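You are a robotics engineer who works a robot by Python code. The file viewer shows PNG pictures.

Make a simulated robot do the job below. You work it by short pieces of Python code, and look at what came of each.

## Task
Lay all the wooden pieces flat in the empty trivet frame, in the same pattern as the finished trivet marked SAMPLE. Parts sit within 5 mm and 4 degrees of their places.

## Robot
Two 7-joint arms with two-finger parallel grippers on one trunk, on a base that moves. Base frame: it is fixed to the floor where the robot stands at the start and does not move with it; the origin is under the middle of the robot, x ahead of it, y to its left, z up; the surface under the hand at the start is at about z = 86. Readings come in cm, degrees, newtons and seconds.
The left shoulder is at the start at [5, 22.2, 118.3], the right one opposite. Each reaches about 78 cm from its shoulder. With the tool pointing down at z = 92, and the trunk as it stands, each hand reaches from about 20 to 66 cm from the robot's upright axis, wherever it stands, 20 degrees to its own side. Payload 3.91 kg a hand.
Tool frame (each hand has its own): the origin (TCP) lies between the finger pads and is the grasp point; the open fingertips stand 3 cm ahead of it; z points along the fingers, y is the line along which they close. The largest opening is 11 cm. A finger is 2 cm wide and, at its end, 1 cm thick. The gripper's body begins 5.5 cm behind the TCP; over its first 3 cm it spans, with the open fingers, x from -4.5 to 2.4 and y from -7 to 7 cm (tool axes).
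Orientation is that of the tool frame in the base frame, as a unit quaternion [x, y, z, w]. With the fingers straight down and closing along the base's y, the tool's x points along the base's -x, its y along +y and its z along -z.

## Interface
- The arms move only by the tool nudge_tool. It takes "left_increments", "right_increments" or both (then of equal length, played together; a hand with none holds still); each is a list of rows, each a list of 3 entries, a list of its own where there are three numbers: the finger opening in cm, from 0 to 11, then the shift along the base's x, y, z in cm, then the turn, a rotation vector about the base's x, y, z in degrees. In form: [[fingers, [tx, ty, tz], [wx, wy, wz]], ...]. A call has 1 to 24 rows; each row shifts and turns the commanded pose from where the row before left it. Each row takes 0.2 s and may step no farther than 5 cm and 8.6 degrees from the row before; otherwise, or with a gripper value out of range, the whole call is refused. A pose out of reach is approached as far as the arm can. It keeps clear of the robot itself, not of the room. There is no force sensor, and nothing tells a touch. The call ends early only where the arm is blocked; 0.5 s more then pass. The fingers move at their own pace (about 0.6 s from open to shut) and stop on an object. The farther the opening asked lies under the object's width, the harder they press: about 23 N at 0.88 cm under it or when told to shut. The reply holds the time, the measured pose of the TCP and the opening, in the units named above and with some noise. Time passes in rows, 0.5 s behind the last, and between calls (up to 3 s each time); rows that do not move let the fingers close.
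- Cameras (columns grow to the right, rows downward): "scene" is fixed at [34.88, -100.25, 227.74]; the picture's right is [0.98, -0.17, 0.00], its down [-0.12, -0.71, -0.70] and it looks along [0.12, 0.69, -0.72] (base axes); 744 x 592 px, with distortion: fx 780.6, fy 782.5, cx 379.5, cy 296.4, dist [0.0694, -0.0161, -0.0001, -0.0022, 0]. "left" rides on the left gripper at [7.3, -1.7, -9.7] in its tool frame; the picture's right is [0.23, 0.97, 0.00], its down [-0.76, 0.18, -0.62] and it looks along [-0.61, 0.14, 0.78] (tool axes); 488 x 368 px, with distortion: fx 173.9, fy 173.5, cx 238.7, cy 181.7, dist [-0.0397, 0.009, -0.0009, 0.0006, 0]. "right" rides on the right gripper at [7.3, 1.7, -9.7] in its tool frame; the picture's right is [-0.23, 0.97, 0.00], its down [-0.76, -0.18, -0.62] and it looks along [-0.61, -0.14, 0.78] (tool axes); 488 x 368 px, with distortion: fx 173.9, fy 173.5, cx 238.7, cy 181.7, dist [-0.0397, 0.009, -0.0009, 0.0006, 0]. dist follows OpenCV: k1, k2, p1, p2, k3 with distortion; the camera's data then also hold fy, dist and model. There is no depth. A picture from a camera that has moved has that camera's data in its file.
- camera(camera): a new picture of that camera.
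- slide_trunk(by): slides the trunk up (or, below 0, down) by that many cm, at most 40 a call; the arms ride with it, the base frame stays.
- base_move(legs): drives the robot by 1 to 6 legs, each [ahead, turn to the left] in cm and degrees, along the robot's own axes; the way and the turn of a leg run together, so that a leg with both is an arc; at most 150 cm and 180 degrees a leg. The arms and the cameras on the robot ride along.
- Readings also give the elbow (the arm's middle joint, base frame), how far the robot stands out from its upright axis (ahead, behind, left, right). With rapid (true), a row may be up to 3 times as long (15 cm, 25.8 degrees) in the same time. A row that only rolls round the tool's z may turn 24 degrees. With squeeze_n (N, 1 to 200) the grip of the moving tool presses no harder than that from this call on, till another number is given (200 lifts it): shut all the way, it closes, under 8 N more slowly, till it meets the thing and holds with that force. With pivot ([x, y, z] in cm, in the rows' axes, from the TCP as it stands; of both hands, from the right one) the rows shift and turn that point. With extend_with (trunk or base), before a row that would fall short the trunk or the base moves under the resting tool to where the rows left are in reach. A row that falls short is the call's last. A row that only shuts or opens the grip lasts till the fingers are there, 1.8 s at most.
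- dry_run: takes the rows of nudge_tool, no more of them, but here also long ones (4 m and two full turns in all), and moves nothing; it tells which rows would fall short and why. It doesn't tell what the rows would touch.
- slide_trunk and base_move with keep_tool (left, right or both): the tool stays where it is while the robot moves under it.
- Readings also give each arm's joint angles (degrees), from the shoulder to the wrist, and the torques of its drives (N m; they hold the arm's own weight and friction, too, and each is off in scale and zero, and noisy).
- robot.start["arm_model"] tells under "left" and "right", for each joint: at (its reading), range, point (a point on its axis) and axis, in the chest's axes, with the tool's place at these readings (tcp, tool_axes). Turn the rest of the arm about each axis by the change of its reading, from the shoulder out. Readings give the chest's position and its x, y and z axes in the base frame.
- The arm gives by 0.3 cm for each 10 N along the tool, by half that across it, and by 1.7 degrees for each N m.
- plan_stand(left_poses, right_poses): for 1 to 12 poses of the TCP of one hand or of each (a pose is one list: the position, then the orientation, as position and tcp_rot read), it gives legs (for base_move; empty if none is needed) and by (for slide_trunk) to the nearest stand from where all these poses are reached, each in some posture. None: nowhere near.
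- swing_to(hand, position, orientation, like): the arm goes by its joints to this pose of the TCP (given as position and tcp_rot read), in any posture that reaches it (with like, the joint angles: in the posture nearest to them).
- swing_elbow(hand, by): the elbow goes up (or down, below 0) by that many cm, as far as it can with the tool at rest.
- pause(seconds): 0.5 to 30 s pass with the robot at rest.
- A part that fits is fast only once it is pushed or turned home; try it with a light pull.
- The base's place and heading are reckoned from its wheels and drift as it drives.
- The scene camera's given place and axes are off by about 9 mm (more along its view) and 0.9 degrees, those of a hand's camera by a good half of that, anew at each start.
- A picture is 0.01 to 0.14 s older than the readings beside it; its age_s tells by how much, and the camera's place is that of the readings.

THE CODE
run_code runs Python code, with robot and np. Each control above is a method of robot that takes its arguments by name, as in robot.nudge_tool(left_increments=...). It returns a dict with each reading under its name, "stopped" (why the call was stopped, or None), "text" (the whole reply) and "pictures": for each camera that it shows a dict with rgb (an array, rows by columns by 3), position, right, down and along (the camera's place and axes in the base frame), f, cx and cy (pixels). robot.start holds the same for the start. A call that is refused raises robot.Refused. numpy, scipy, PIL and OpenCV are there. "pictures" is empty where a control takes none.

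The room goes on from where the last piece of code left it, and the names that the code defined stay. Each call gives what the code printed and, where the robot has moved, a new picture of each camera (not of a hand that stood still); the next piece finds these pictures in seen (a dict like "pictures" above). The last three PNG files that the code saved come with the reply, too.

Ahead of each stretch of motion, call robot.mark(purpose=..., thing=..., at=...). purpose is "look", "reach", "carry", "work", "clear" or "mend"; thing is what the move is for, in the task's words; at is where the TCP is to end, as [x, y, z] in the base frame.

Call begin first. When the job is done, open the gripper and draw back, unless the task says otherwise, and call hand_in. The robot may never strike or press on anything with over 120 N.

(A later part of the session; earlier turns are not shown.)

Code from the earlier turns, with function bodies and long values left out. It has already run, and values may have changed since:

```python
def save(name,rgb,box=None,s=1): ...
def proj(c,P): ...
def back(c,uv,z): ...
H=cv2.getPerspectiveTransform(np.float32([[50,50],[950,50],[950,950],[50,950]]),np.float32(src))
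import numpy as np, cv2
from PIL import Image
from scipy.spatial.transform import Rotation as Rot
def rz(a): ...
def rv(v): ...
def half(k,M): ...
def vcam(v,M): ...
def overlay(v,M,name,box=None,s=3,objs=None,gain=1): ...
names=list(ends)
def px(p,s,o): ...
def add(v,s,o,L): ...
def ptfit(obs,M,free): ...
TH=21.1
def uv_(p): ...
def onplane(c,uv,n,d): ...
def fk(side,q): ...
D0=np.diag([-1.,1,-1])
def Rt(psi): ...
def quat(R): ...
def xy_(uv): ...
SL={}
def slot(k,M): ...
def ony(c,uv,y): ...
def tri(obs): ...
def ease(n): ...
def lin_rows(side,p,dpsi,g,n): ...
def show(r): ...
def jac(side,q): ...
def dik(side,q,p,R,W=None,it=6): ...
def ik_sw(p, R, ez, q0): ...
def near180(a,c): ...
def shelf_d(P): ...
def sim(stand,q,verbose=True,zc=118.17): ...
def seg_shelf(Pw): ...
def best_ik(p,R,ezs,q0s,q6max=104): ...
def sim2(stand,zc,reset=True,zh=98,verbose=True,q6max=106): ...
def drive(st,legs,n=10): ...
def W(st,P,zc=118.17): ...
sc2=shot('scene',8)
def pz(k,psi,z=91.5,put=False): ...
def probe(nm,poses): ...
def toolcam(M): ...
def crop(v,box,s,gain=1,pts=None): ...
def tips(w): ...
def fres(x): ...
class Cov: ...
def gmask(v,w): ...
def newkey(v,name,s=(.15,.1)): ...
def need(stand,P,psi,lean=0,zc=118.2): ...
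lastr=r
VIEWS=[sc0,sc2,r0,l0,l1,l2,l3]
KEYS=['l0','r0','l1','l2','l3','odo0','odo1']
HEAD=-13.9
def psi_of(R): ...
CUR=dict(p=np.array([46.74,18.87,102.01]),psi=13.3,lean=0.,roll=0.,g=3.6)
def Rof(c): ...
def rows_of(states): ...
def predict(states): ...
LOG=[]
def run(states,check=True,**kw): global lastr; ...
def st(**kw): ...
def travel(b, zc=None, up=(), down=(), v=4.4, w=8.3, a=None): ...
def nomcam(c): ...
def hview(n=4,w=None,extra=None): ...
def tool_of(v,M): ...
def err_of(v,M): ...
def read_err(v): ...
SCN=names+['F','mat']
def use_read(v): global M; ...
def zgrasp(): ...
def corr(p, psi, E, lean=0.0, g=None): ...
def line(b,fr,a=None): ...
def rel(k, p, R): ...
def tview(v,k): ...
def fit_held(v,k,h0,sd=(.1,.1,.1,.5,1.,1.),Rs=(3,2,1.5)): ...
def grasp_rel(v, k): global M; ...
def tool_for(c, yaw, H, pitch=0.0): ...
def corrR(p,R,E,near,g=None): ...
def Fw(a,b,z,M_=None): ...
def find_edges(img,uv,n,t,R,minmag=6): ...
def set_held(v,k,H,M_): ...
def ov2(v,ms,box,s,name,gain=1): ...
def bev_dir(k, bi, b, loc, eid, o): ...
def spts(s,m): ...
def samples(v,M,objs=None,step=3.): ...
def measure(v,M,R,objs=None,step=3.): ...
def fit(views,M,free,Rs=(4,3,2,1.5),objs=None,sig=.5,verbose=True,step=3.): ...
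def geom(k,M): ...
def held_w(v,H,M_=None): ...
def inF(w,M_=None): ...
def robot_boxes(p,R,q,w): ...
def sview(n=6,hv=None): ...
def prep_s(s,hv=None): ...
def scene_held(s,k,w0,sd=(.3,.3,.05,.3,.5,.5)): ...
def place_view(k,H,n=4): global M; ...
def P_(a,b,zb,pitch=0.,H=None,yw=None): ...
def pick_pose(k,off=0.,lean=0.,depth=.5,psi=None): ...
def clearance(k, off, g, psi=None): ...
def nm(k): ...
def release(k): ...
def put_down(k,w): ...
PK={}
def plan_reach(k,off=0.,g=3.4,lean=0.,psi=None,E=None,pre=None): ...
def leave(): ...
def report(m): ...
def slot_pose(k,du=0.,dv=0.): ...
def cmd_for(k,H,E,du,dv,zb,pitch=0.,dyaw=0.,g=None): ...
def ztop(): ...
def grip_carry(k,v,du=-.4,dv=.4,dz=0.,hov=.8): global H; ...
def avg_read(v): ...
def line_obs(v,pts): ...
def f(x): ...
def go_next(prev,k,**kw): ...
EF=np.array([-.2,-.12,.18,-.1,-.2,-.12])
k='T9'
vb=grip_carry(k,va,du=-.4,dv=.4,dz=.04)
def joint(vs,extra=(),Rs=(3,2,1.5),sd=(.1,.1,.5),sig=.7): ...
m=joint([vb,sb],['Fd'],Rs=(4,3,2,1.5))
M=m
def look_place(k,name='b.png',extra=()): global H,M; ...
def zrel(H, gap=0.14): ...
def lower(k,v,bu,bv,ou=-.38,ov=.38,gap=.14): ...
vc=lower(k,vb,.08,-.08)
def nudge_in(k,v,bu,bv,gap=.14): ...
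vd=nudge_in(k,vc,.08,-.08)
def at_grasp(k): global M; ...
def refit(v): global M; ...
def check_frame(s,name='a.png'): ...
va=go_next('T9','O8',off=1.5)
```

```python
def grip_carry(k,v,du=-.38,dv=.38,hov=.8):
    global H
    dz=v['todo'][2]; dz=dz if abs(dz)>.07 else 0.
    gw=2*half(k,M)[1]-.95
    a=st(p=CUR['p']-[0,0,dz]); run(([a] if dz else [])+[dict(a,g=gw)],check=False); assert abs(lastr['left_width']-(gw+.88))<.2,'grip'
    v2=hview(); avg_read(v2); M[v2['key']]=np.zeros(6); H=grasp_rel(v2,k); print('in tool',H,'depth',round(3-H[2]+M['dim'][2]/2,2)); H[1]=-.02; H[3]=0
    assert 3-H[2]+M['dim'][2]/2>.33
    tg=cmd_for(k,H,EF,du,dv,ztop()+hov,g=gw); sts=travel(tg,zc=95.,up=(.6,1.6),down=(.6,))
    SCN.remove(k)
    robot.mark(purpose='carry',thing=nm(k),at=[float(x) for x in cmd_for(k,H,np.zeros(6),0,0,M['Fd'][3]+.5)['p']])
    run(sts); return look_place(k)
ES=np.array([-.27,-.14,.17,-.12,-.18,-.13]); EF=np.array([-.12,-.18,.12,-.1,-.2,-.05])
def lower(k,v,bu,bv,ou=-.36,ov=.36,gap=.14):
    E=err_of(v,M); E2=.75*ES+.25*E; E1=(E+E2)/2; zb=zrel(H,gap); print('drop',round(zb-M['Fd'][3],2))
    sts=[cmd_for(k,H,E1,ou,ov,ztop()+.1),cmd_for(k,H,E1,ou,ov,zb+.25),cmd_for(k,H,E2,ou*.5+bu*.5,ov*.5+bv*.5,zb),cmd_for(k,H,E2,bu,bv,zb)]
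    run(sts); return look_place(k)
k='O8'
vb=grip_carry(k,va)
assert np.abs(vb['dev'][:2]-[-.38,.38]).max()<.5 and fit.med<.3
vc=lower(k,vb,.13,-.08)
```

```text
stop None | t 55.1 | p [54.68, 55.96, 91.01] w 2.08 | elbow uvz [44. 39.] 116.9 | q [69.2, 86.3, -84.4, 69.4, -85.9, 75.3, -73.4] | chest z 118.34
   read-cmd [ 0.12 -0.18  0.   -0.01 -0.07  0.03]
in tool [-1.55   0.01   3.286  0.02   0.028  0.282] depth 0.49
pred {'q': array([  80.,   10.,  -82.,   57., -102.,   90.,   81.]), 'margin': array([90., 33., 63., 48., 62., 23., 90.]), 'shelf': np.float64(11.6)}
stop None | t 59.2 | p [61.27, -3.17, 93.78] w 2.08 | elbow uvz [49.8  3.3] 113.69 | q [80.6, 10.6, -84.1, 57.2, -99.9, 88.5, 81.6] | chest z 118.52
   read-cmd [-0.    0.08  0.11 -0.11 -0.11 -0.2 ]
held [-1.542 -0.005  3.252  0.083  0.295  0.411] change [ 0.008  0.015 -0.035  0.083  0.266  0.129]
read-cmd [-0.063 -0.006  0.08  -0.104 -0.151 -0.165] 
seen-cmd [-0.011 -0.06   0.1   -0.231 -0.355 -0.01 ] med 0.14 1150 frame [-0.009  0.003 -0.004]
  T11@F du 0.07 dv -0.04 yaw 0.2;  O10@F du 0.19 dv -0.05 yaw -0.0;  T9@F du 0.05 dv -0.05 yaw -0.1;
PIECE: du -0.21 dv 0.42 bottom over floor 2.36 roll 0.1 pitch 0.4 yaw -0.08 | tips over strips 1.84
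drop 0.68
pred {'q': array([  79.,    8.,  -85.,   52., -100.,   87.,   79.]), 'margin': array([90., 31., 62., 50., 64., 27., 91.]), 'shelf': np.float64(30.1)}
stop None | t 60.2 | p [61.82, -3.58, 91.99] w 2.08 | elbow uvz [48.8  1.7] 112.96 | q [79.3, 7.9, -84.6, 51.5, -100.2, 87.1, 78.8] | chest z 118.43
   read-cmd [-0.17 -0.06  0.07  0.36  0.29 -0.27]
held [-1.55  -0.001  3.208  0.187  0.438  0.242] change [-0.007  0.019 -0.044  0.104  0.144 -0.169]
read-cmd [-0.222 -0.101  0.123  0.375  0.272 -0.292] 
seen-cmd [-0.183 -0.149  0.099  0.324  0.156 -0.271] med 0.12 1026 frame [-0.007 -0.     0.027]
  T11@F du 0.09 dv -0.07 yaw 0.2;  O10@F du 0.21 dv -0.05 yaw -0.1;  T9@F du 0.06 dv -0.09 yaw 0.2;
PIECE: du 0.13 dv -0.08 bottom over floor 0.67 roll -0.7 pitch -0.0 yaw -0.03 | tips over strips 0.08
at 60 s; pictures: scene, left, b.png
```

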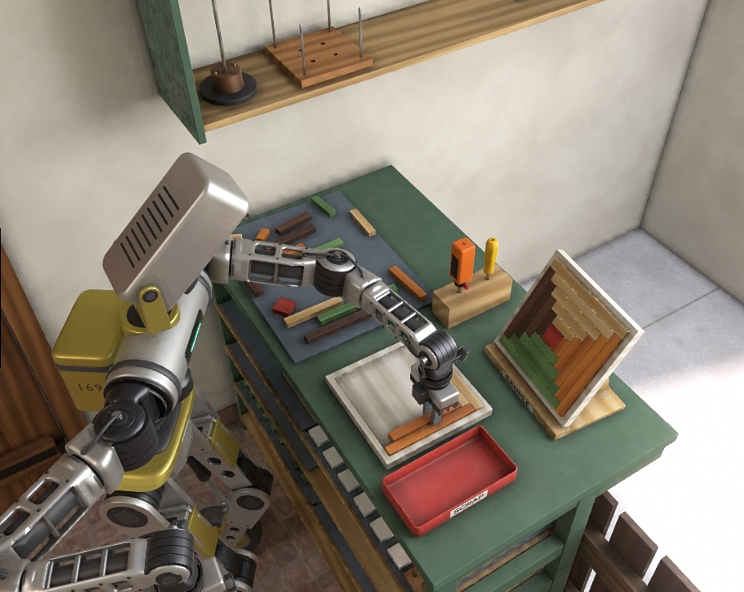

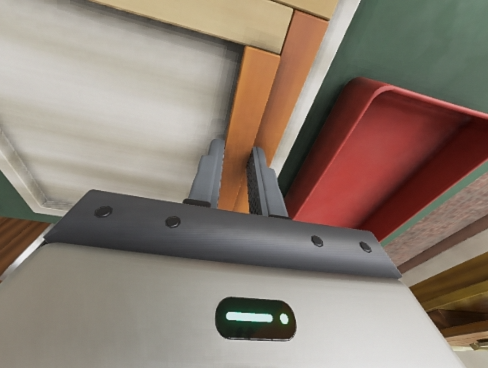

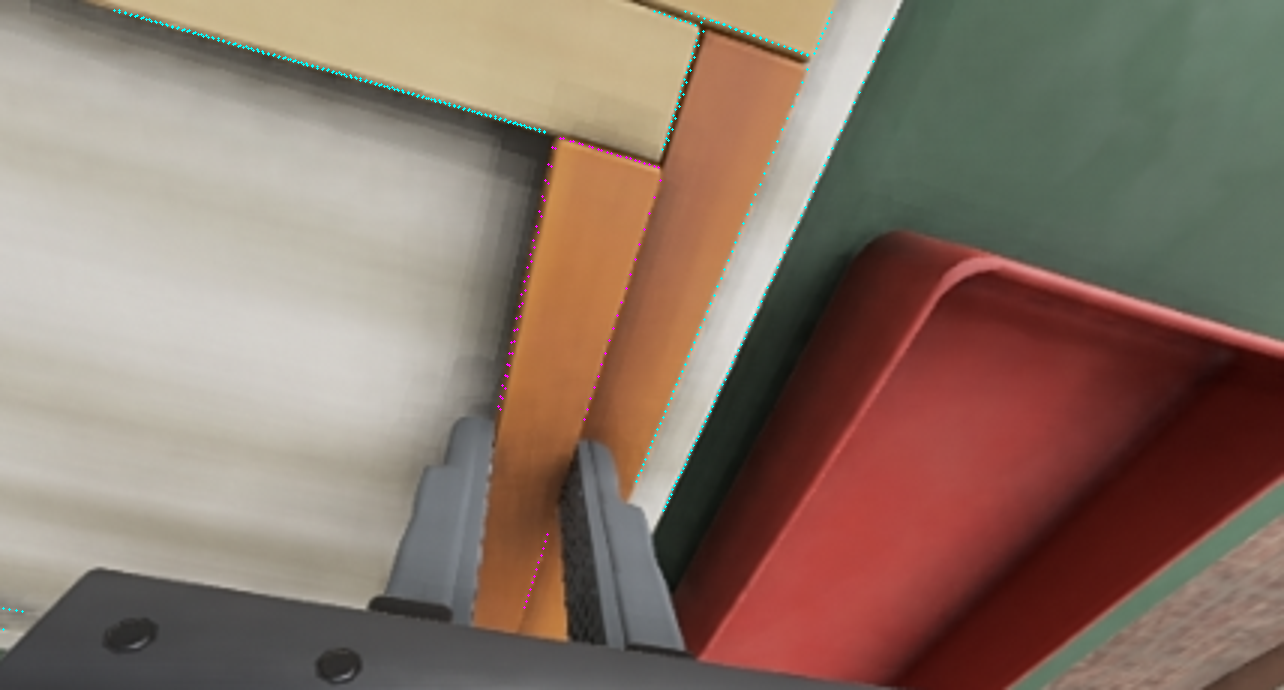

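```python
put_down(k,held_w(vc,H))
def look_place(k,name='b.png',extra=()):
    global M,H
    v=hview(); avg_read(v); e0=err_of(v,M); h0=PK[k]['H']
    Hl=fit_held(v,k,h0,sd=(.15,.03,.2,.3,1.5,1.)); H=fit_held(v,k,h0,sd=(.08,.012,.015,.1,.15,1.)); print('held change',H-h0,'loose',Hl-h0)
    set_held(v,k,H,M); s=sview(4,v); s['extra']+=v['extra']; Fo=M['F'].copy()
    M=fit([v],M,[v['key']],Rs=(4,3),verbose=False,sig=1.); M=joint([v,s],extra); set_held(v,k,H,M); v['scene']=s
    w=inF(held_w(v,H)); a,b,y=slot_pose(k); p,R=tool_of(v,M)
    print('read-cmd',e0,'\nseen-cmd',err_of(v,M),'med',round(fit.med,2),fit.n,'frame',M['F']-Fo); report(M)
    v['dev']=np.array([w[0]-a,w[1]-b,(w[5]+45)%90-45]); v['tips']=(p+3*R[:,2])[2]-abs(R[2,0])-ztop(); v['slip']=Hl-h0
    print('PIECE: du %.2f dv %.2f bottom over floor %.2f roll %.1f pitch %.1f yaw %.2f | tips over strips %.2f'%(w[0]-a,w[1]-b,w[2]-M['dim'][2]/2-M['Fd'][3],w[3],w[4],v['dev'][2],v['tips']))
    im=overlay(v,M,name,(60,0,488,230),2.6); t=tview(v,k); m=dict(M); m[k+'@H']=H
    for sm in samples(t,m,step=3.):
        for p in (sm['uv']+.5-(60,0))*2.6-.5: cv2.circle(im,(int(round(p[0])),int(round(p[1]))),1,(255,0,255),-1)
    Image.fromarray(im).save(name); return v
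def grip_carry(k,v,du=-.38,dv=.38,hov=.8,via=None):
    global H
    dz=v['todo'][2]; dz=dz if abs(dz)>.07 else 0.
    gw=2*half(k,M)[1]-.95
    a=st(p=CUR['p']-[0,0,dz]); run(([a] if dz else [])+[dict(a,g=gw)],check=False); assert abs(lastr['left_width']-(gw+.88))<.2,'grip'
    v2=hview(); avg_read(v2); M[v2['key']]=np.zeros(6); H=grasp_rel(v2,k); print('in tool',H,'depth',round(3-H[2]+M['dim'][2]/2,2)); H[1]=-.02; H[3]=0
    assert 3-H[2]+M['dim'][2]/2>.33; PK[k]['H']=H.copy()
    return carry(k,du,dv,hov)
def carry(k,du=-.38,dv=.38,hov=.8):
    tg=cmd_for(k,H,EF,du,dv,ztop()+hov); sts=travel(tg,zc=95.,up=(.6,1.6),down=(.6,))
    robot.mark(purpose='carry',thing=nm(k),at=[float(x) for x in cmd_for(k,H,np.zeros(6),0,0,M['Fd'][3]+.5)['p']])
    run(sts); SCN.remove(k); return look_place(k)
def report(m):
    out=[]
    for k in [k for k in SCN if k.endswith('@F')]:
        a,b,d=SL[k[:-2]]; w=inF(m[k],m); out.append('%s %.2f %.2f %.1f'%(k[:-2],w[0]-a*m['dim'][0],w[1]-b*m['dim'][0],(w[2]+45)%90-45))
    print('  '+' | '.join(out))
EM=np.array([-.06,-.15,.06,-.1,0,-.05])
for off in(-1,-1.3,-1.6,-2): print(off,clearance('T7',off,3.3))
sts=plan_reach('T7',off=-1.6,g=3.3,pre=leave()); print(predict(sts))
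```

```text
-1 [(0.0, 'G10'), (1.88, 'R2')]
-1.3 [(0.0, 'G10'), (1.7, 'R2')]
-1.6 [(0.23, 'G10'), (1.53, 'R2')]
-2 [(0.63, 'G10'), (1.3, 'R2')]
T7 finger clearance [(0.23, 'G10'), (1.53, 'R2')]
{'q': array([  67.,   98.,  -90.,  136., -105.,   72.,   75.]), 'margin': array([89., 31., 57.,  7., 59., 24., 78.]), 'shelf': np.float64(9.7)}
at 60 s; pictures: none, as the robot has not moved
```

```python
va=go_next('O8','T7',off=-2.1,g=3.3)
```

```text
T7 finger clearance [(0.73, 'G10'), (1.24, 'R2')]
16 {'q': array([  67.,   98.,  -90.,  137., -105.,   72.,   76.]), 'margin': array([89., 31., 57.,  6., 59., 24., 77.]), 'shelf': np.float64(9.6)}
stop None | t 60.7 | p [62.06, -3.73, 91.94] w 3.0 | elbow uvz [49.1  1.8] 113.05 | q [79.3, 8.1, -84.6, 51.7, -100.3, 86.6, 78.7] | chest z 118.47
   read-cmd [ 0.07 -0.21  0.02 -0.16 -0.04 -0.27]
stop None | t 64.2 | p [38.39, 32.89, 91.13] w 3.29 | elbow uvz [38.8 43. ] 118.92 | q [66.4, 99.0, -88.9, 136.9, -104.3, 72.4, 75.1] | chest z 118.33
   read-cmd [-0.07  0.05  0.19  0.03 -0.09 -0.07]
read-cmd [-0.021  0.041  0.182  0.068 -0.103 -0.107] seen-cmd [ 0.026  0.103  0.197 -0.041 -0.33  -0.033] 
| to grasp (tool axes) [-0.172  0.206  0.216] [ 0.062 -0.329  0.018]
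scene: frame moved [ 0.009 -0.003 -0.003]
  T11 0.01 -0.02 0.5 | O10 0.23 0.02 0.4 | T9 0.01 -0.01 0.0 | O8 0.12 0.15 -0.1
at 64 s; pictures: scene, left, a.png
```

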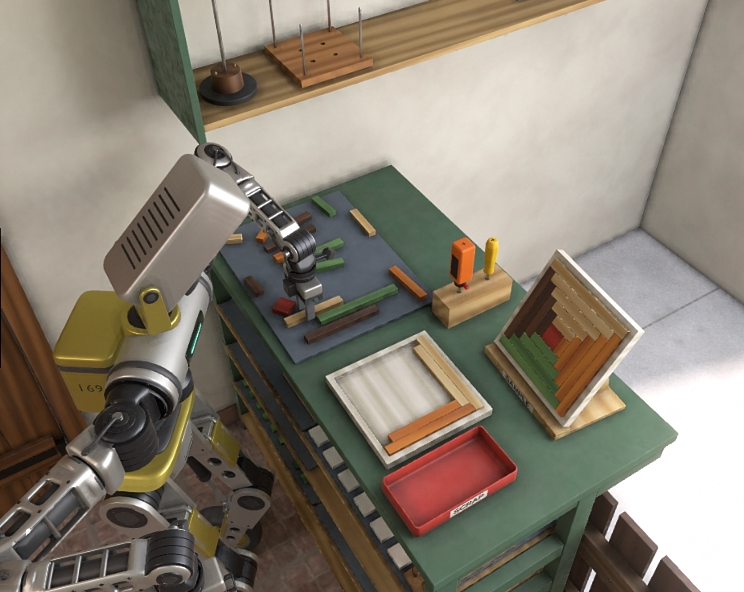

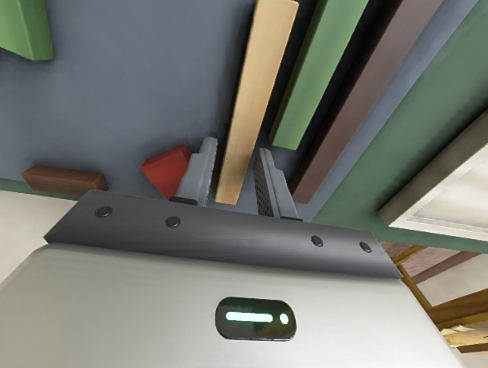

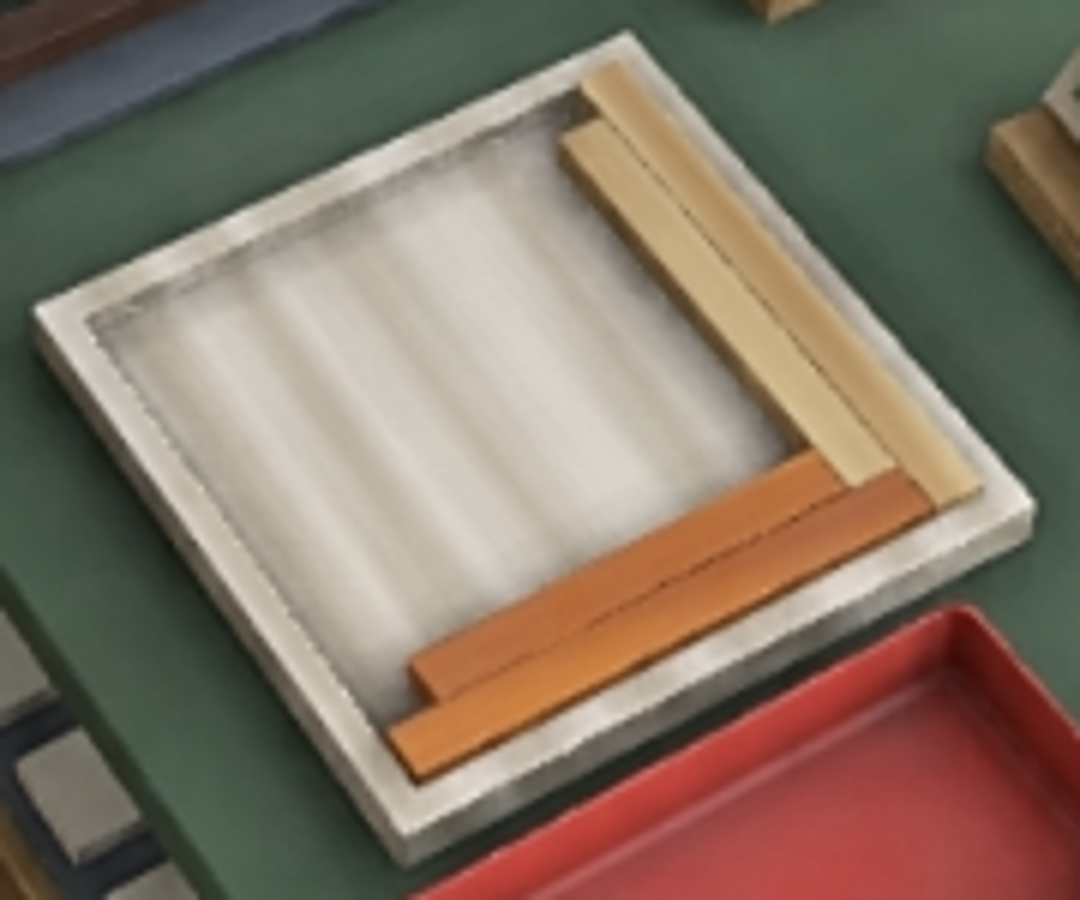

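```python
def do_put(k,v,bu,bv,**kw):
    vb=grip_carry(k,v)
    assert np.abs(vb['dev'][:2]-[-.38,.38]).max()<.5 and fit.med<.3 and abs(vb['slip'][4])<1.2 and abs(vb['slip'][2])<.25
    return lower(k,vb,bu,bv,**kw)
k='T7'; ES=np.array([-.24,-.14,.15,-.05,-.12,-.15]); EF=np.array([-.08,-.15,.12,-.12,-.22,-.03])
vc=do_put(k,va,.14,-.13)
```

```text
stop None | t 64.9 | p [38.38, 32.65, 90.89] w 2.09 | elbow uvz [39.2 42.5] 119.3 | q [66.1, 98.7, -89.1, 136.9, -104.8, 72.0, 75.4] | chest z 118.33
   read-cmd [-0.08 -0.19  0.17  0.03 -0.09 -0.07]
in tool [ 1.988  0.035  3.295  0.052 -0.388  0.009] depth 0.48
pred {'q': array([ 80.,  31., -84.,  72., -99.,  88., -14.]), 'margin': array([90., 47., 58.,  6., 60., 25., 97.]), 'shelf': np.float64(9.7)}
stop None | t 68.4 | p [63.08, 9.05, 93.7] w 2.09 | elbow uvz [53.2 12.9] 114.23 | q [80.3, 31.4, -84.6, 72.1, -97.6, 87.4, -14.5] | chest z 118.41
   read-cmd [ 0.04  0.02  0.03 -0.42 -0.04 -0.11]
held change [ 0.003  0.012 -0.004  0.007 -0.001 -0.272] loose [ 0.001  0.005 -0.048  0.005 -0.113 -0.266]
read-cmd [ 0.019 -0.008  0.067 -0.379 -0.037 -0.134] 
seen-cmd [-0.149 -0.017  0.178 -0.372 -0.201 -0.048] med 0.17 1900 frame [ 0.018 -0.009 -0.016]
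  T11 0.06 -0.05 -0.0 | O10 0.22 0.20 0.1 | T9 0.02 -0.06 0.2 | O8 -0.03 0.11 0.1
PIECE: du -0.43 dv 0.53 bottom over floor 2.42 roll 0.1 pitch 0.2 yaw 0.27 | tips over strips 1.91
drop 0.64
pred {'q': array([ 79.,  29., -85.,  68., -99.,  86., -16.]), 'margin': array([ 90.,  52.,  62.,  66.,  65.,  28., 156.]), 'shelf': np.float64(25.7)}
stop None | t 69.6 | p [63.77, 8.57, 92.06] w 2.09 | elbow uvz [53.  12.2] 113.52 | q [79.0, 28.9, -85.3, 67.6, -98.2, 86.0, -16.6] | chest z 118.39
   read-cmd [-0.12 -0.13  0.14  0.21  0.57 -0.01]
held change [-0.    -0.003  0.001 -0.002  0.     0.064] loose [-0.    -0.001  0.011 -0.001  0.023  0.055]
read-cmd [-0.161 -0.068  0.146  0.175  0.497 -0.054] 
seen-cmd [-0.282  0.054  0.233  0.148  0.28   0.019] med 0.16 1612 frame [ 0.052 -0.    -0.09 ]
  T11 0.06 -0.02 -0.1 | O10 0.19 0.19 -0.3 | T9 0.03 -0.02 0.0 | O8 -0.02 0.08 -0.1
PIECE: du 0.09 dv 0.10 bottom over floor 0.70 roll 0.3 pitch -0.4 yaw -0.10 | tips over strips 0.22
at 70 s; pictures: scene, left, b.png
```

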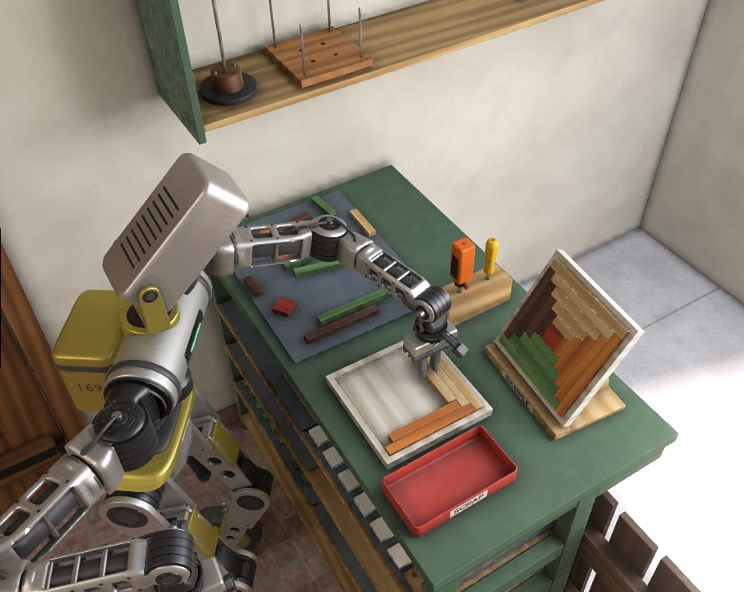

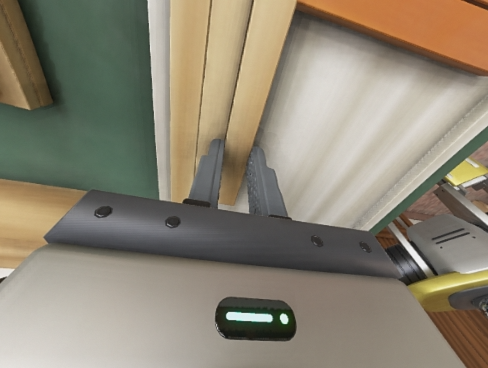

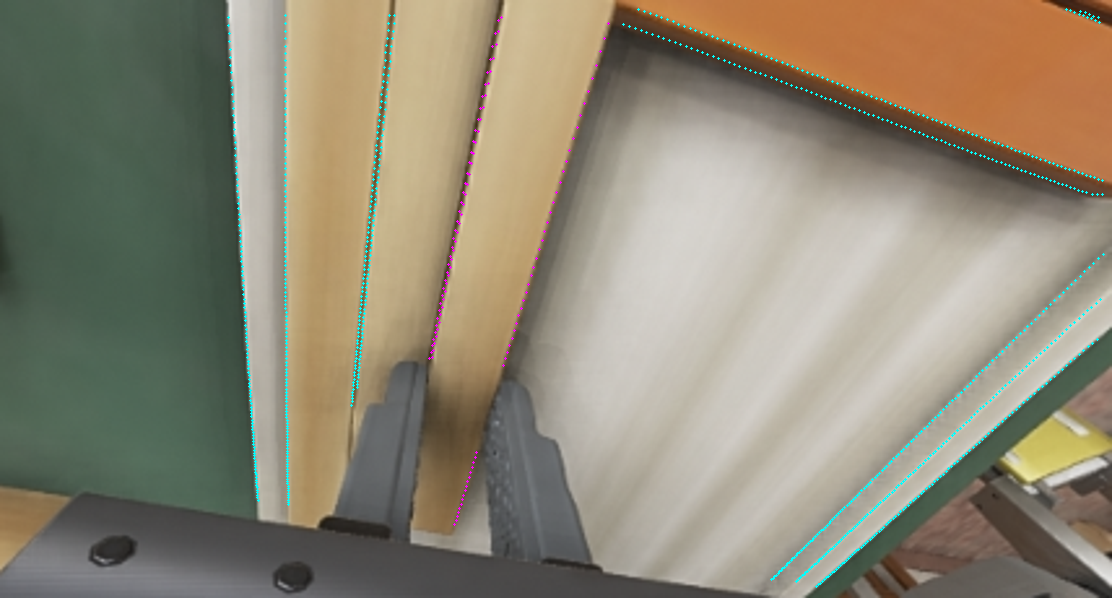

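```python
put_down(k,held_w(vc,H))
cs=vcam(sc2,M)
b=back(cs,px([[995,594]],4,(200,180)),86.25)[0]
def zline(c,xy,uv):
    zs=np.linspace(86,125,800); q=proj(c,np.c_[np.tile(xy,(800,1)),zs]); i=np.linalg.norm(q-uv,axis=1).argmin(); return zs[i]
zt=zline(cs,b[:2],px((998,517),4,(200,180))); print(uv_(b),zt)
print('block top',uv_(back(cs,px([[930,442],[998,517],[1185,330]],4,(200,180)),zt)))
bit=back(cs,px([[1034,447]],4,(200,180)),zt)[0]; print('bit',uv_(bit)); ztl=zline(cs,bit[:2],px((1056,255),4,(200,180))); print('tool top',ztl)
print('tool top corners',uv_(back(cs,px([[1010,245],[1065,228],[1103,265],[1048,287]],4,(200,180)),ztl)))
print('O6',uv_(M['O6'][:2]),M['O6'][2]-TH)
```

```text
[75.697 -4.294] 93.0287859824781
block top [[75.589  3.178]
 [75.545 -4.167]
 [94.824  3.072]]
bit [80.743 -0.478]
tool top 108.59949937421777
tool top corners [[79.198  1.463]
 [82.741  1.015]
 [82.734 -2.719]
 [78.992 -2.601]]
O6 [74.779 13.04 ] -84.18739114562541
at 70 s; pictures: none, as the robot has not moved
```

```python
CTRL=[None]
def travel(b,zc=None,up=(),down=(),v=4.5,w=8.3,a=None):
    a=dict(a or CUR); out=[]
    for dz in up: a=dict(a,p=a['p']+[0,0,dz]); out.append(a)
    e=dict(b,p=b['p']+[0,0,sum(down)])
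    tt=np.linspace(0,1,201)[:,None]; c=(a['p']+e['p'])/2
    if CTRL[0] is not None: c[:2]=xy_(CTRL[0])
    B=(1-tt)**2*a['p']+2*tt*(1-tt)*c+tt**2*e['p']; L=np.r_[0,np.cumsum(np.linalg.norm(np.diff(B,axis=0),axis=1))]
    n=2
    while True:
        s=ease(n); ds=np.diff(np.r_[0,s]).max()
        if L[-1]*ds<=v and np.hypot(e['psi']-a['psi'],e['lean']-a['lean'])*ds<=w: break
        n+=1
    for i,t in enumerate(s):
        c={k:a[k]+(e[k]-a[k])*t for k in a}; c['g']=b['g']; c['p']=np.array([np.interp(t*L[-1],L,B[:,j]) for j in range(3)])
        if zc is not None:
            f=min(1,(i+1)/2.5,(n-1-i)/2.5); f=np.sin(f*np.pi/2); c['p'][2]+=max(0,zc-c['p'][2])*f
        out.append(c)
    for dz in down: e=dict(e,p=e['p']-[0,0,dz]); out.append(e)
    return out
def room(states,L=0):
    # least distance of hand, camera and held strip from the tool, its block, the sample and the wall
    pts=[[x,y,z] for x in(-4.5,2.4) for y in(-5.4,0,5.4) for z in(-5.5,-12)]+[[7.3+x,-1.7+y,-10+z] for x in(-2,2.3) for y in(-2,2) for z in(-2,2)]+[[x*L/2,y,4] for x in(-1,-.5,.5,1) for y in(-1.1,1.1)]
    pts=np.array(pts); out=np.full(4,99.); a=CUR
    for b in states:
        for t in(.5,1):
            c={k:a[k]+(b[k]-a[k])*t for k in a}; P=c['p']+pts@Rof(c).T; Q=np.c_[uv_(P),P[:,2]]
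            for i,(lo,hi) in enumerate([((78.8,-2.7,86),(83,1.5,108.8)),((75.5,-4.4,86),(95,3.3,93.1)),((77,-44,86),(95,-14,92)),((-99,61.3,0),(99,99,200))]):
                out[i]=min(out[i],np.linalg.norm(np.maximum(np.maximum(np.array(lo)-Q,Q-np.array(hi)),0),axis=1).min())
        a=b
    return out.round(1)
CTRL[0]=(63,13)
sts=plan_reach('O6',off=-1.,pre=leave()); print(room(sts),predict(sts))
assert room(sts).min()>2.5
va=go_next('T7','O6',off=-1.)
```

```text
O6 finger clearance [(0.62, 'G10'), (8.82, 'B9')]
[ 3.3  6.  10.4 42.1] {'q': array([ 75.,  63., -84.,  64., -93.,  81., -48.]), 'margin': array([ 89.,  52.,  62.,  52.,  65.,  27., 124.]), 'shelf': np.float64(14.1)}
O6 finger clearance [(0.62, 'G10'), (8.82, 'B9')]
14 {'q': array([ 75.,  63., -84.,  64., -93.,  81., -48.]), 'margin': array([ 89.,  52.,  62.,  52.,  65.,  27., 124.]), 'shelf': np.float64(14.1)}
stop None | t 70.1 | p [64.17, 8.78, 92.07] w 3.0 | elbow uvz [52.8 12.1] 113.47 | q [79.0, 28.9, -85.2, 67.3, -98.5, 85.7, -16.8] | chest z 118.46
   read-cmd [ 0.28  0.08  0.15  0.14  0.06 -0.01]
stop None | t 73.2 | p [64.83, 40.34, 90.87] w 3.4 | elbow uvz [50.6 29.2] 114.19 | q [73.3, 62.3, -80.8, 63.2, -94.4, 81.7, -48.5] | chest z 118.47
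   read-cmd [ 0.15  0.21 -0.07 -0.04  0.1   0.11]
read-cmd [ 0.119  0.179 -0.043 -0.061  0.12   0.034] seen-cmd [ 0.183  0.119 -0.072 -0.129  0.141 -0.141] 
| to grasp (tool axes) [ 0.201  0.335 -0.051] [ 0.139  0.037 -0.092]
scene: frame moved [0.026 0.008 0.004]
  T11 0.00 -0.01 0.6 | O10 0.17 0.18 -0.3 | T9 -0.04 -0.02 0.2 | O8 0.02 0.11 -0.4 | T7 -0.03 0.07 0.1
at 73 s; pictures: scene, left, a.png
```

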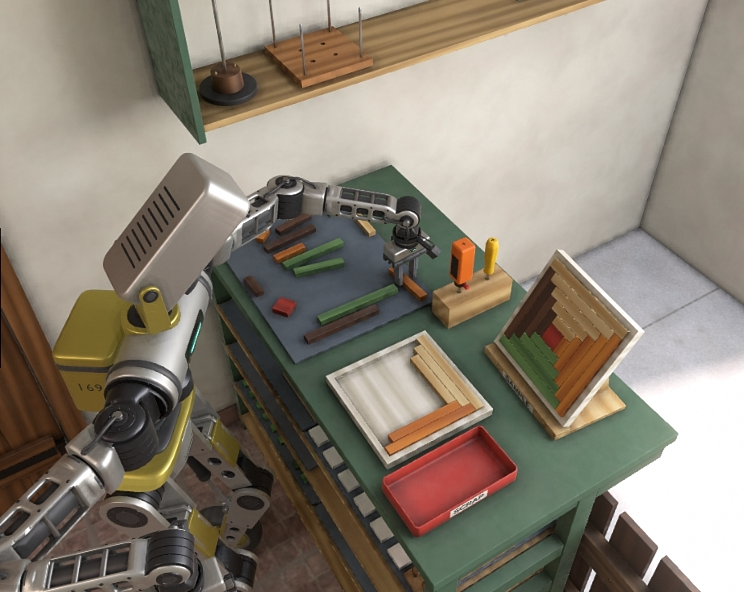

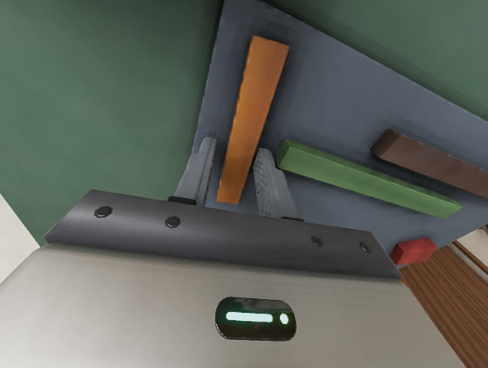

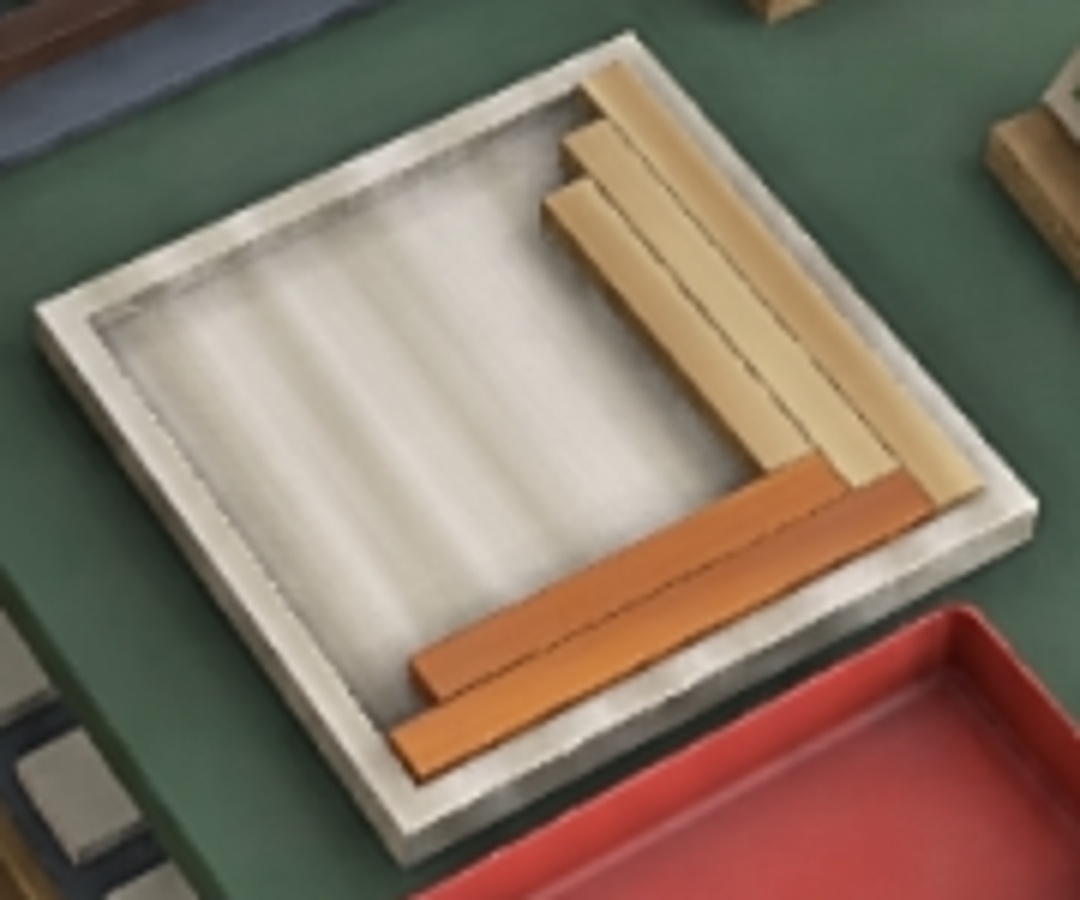

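```python
def grip(k,v):
    global H
    t=v['todo'].copy(); t[0]=0; t[1]*=abs(t[1])>.14; t[2]*=abs(t[2])>.08
    gw=2*half(k,M)[1]-.95
    a=st(p=CUR['p']+Rof(CUR)@t); run(([a] if t.any() else [])+[dict(a,g=gw)],check=False); assert abs(lastr['left_width']-(gw+.88))<.2,'grip'
    v2=hview(); avg_read(v2); M[v2['key']]=np.zeros(6); H=grasp_rel(v2,k); print('in tool',H,'depth',round(3-H[2]+M['dim'][2]/2,2)); H[1]=-.02; H[3]=0
    assert 3-H[2]+M['dim'][2]/2>.33; PK[k]['H']=H.copy(); return v2
def carry(k,du=-.38,dv=.38,hov=.8):
    tg=cmd_for(k,H,EF,du,dv,ztop()+hov); sts=travel(tg,zc=95.,up=(.6,1.6),down=(.6,))
    rm=room(sts,2*half(k,M)[0]+2*abs(H[0])); print('room',rm); assert rm.min()>2
    robot.mark(purpose='carry',thing=nm(k),at=[float(x) for x in cmd_for(k,H,np.zeros(6),0,0,M['Fd'][3]+.5)['p']])
    run(sts); SCN.remove(k); return look_place(k)
k='O6'; EF=np.array([0,-.03,.1,-.15,-.2,-.03]); CTRL[0]=(58,13)
M['O10@F']=np.r_[Fw(*slot_pose('O10',.12,-.02)[:2],0)[:2],M['F'][2]]
v2=grip(k,va); vb=carry(k); CTRL[0]=None
```

```text
stop None | t 73.9 | p [64.52, 40.04, 90.76] w 2.09 | elbow uvz [50.5 29.4] 114.43 | q [73.1, 63.1, -80.8, 65.0, -94.4, 81.5, -47.4] | chest z 118.46
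   read-cmd [ 0.14  0.06 -0.18  0.06  0.04  0.11]
in tool [1.163 0.01  3.183 0.078 0.026 0.045] depth 0.59
room [ 3.4  3.2 14.  39.4]
pred {'q': array([  78.,   16.,  -81.,   71., -103.,   91.,   89.]), 'margin': array([92., 39., 66., 40., 61., 22., 83.]), 'shelf': np.float64(13.8)}
stop None | t 77.4 | p [58.09, -2.17, 93.8] w 2.09 | elbow uvz [51.1  5.9] 113.06 | q [80.3, 16.2, -84.0, 70.7, -99.7, 90.0, 89.1] | chest z 117.93
   read-cmd [ 0.21  0.16  0.21 -0.18  0.   -0.09]
held change [ 0.008  0.01  -0.003  0.006  0.009  0.528] loose [ 0.009  0.005 -0.05   0.001  0.482  0.388]
read-cmd [ 0.224  0.14   0.255 -0.172 -0.021 -0.088] 
seen-cmd [ 0.179  0.023  0.365 -0.388 -0.273  0.042] med 0.16 1442 frame [0.018 0.028 0.016]
  T11 0.06 -0.04 0.1 | O10 0.11 -0.05 0.0 | T9 -0.00 -0.04 0.1 | O8 0.09 0.00 -0.2 | T7 0.09 -0.02 0.1
PIECE: du -0.22 dv 0.32 bottom over floor 2.62 roll 0.2 pitch -0.0 yaw -0.47 | tips over strips 2.02
at 77 s; pictures: scene, left, b.png
```

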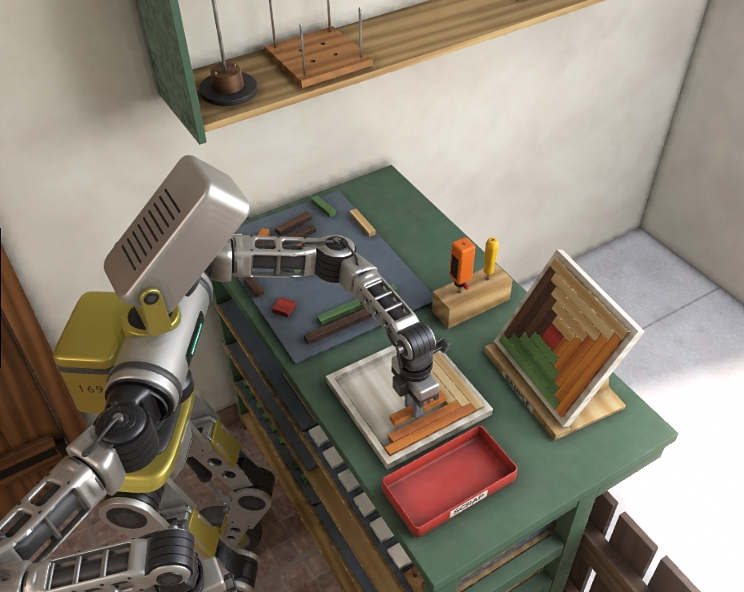

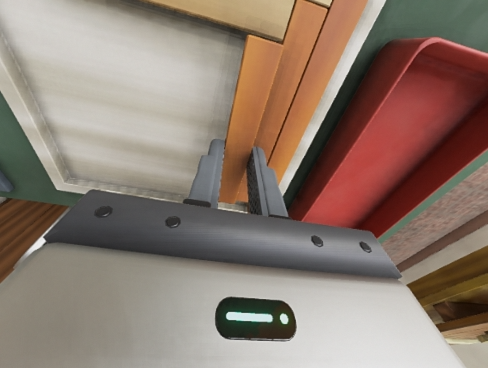

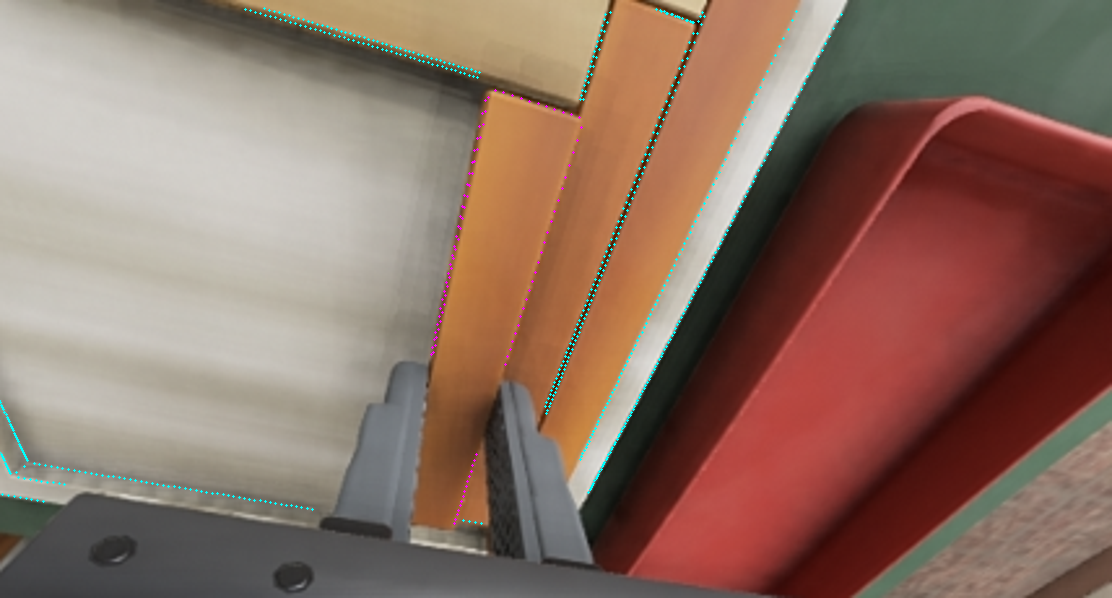

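```python
def lower(k,v,bu,bv,ou=-.36,ov=.36,gap=.14):
    E=err_of(v,M); E2=E*[.85,.85,.8,.6,.6,.6]+[-.1,0,.02,0,0,-.08]; E1=(E+E2)/2; zb=zrel(H,gap); print('drop',round(zb-M['Fd'][3],2))
    sts=[cmd_for(k,H,E1,ou,ov,ztop()+.1),cmd_for(k,H,E1,ou,ov,zb+.2),cmd_for(k,H,E2,ou*.5+bu*.5,ov*.5+bv*.5,zb),cmd_for(k,H,E2,bu,bv,zb)]
    run(sts); return look_place(k)
vc=lower(k,vb,.15,-.16)
```

```text
drop 0.74
pred {'q': array([  79.,   14.,  -85.,   67., -101.,   88.,   88.]), 'margin': array([91., 37., 62., 65., 63., 26., 82.]), 'shelf': np.float64(29.2)}
stop None | t 78.5 | p [58.53, -2.5, 92.07] w 2.09 | elbow uvz [50.7  4.8] 112.36 | q [78.8, 14.5, -85.0, 67.3, -100.7, 88.4, 87.7] | chest z 117.9
   read-cmd [ 0.    0.17  0.31  0.33  0.03 -0.32]
held change [ 0.002  0.032 -0.01   0.02  -0.001 -0.057] loose [-0.006  0.015 -0.137  0.014 -0.093 -0.098]
read-cmd [-0.072  0.147  0.338  0.307  0.063 -0.384] 
seen-cmd [-0.074  0.137  0.366  0.095 -0.127 -0.237] med 0.12 1292 frame [ 0.003 -0.    -0.033]
  T11 0.05 -0.04 0.2 | O10 0.12 -0.05 -0.0 | T9 0.02 -0.03 0.2 | O8 0.13 -0.03 0.0 | T7 0.07 -0.00 0.4
PIECE: du 0.07 dv -0.01 bottom over floor 0.80 roll -0.3 pitch 0.1 yaw 0.44 | tips over strips 0.19
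at 79 s; pictures: scene, left, b.png
```

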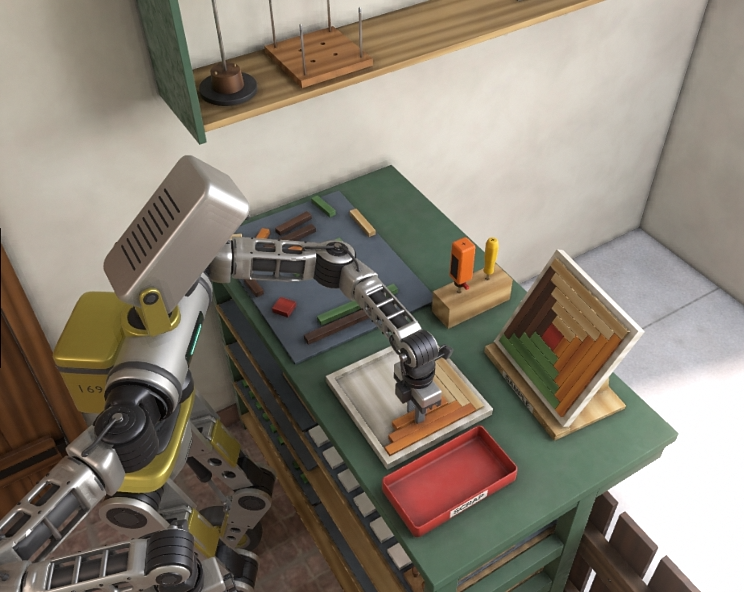

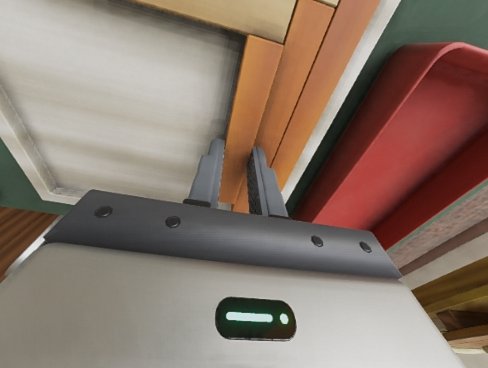

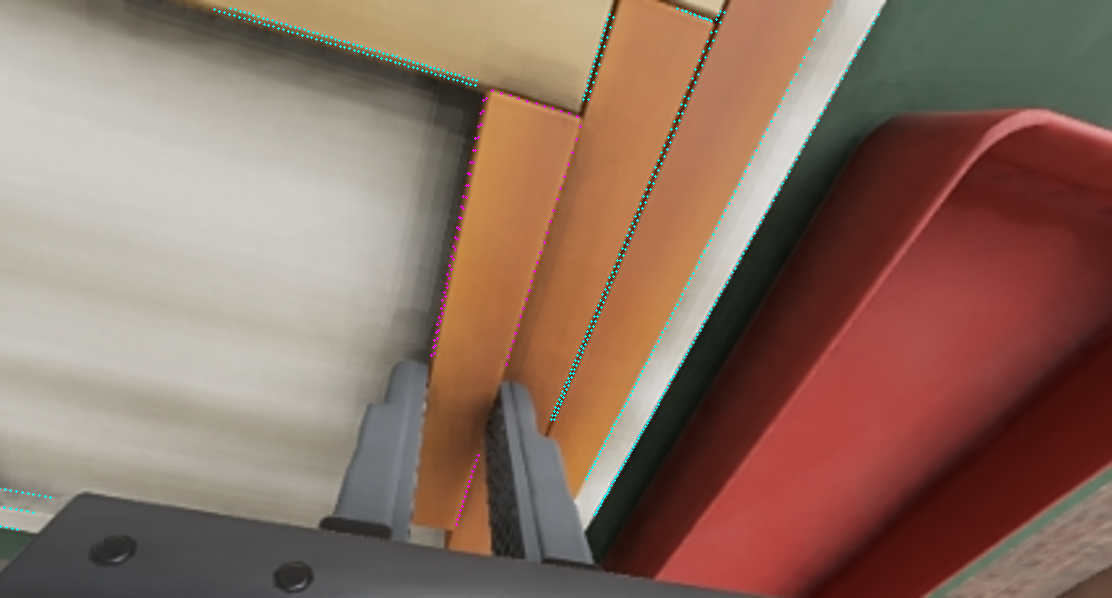

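```python
def push_more(k,v,du,dv,dz=0.):
    d=rz(M['F'][2])@[du,dv,dz]; run([st(p=CUR['p']+d)],check=False); return look_place(k)
vd=push_more(k,vc,.06,-.2,-.04)
save('a.png',vd['rgb'],(220,0,400,130),7)
```

```text
stop None | t 79.2 | p [58.58, -2.53, 92.08] w 2.09 | elbow uvz [50.6  4.8] 112.44 | q [78.9, 14.3, -85.0, 66.9, -100.7, 88.5, 87.6] | chest z 117.9
   read-cmd [-0.07  0.31  0.36  0.33  0.03 -0.32]
held change [ 0.001  0.034 -0.011  0.021 -0.001  0.07 ] loose [-0.006  0.016 -0.145  0.015 -0.052  0.008]
read-cmd [-0.202  0.21   0.34   0.35   0.105 -0.386] 
seen-cmd [-0.236  0.281  0.453  0.189 -0.079 -0.368] med 0.14 1297 frame [ 0.006 -0.019  0.056]
  T11 0.06 -0.03 0.2 | O10 0.13 -0.04 -0.0 | T9 0.04 -0.02 0.4 | O8 0.19 -0.01 -0.0 | T7 0.02 0.02 0.5
PIECE: du 0.03 dv 0.00 bottom over floor 0.85 roll -0.4 pitch 0.1 yaw 0.12 | tips over strips 0.24
at 79 s; pictures: scene, b.png, a.png
```

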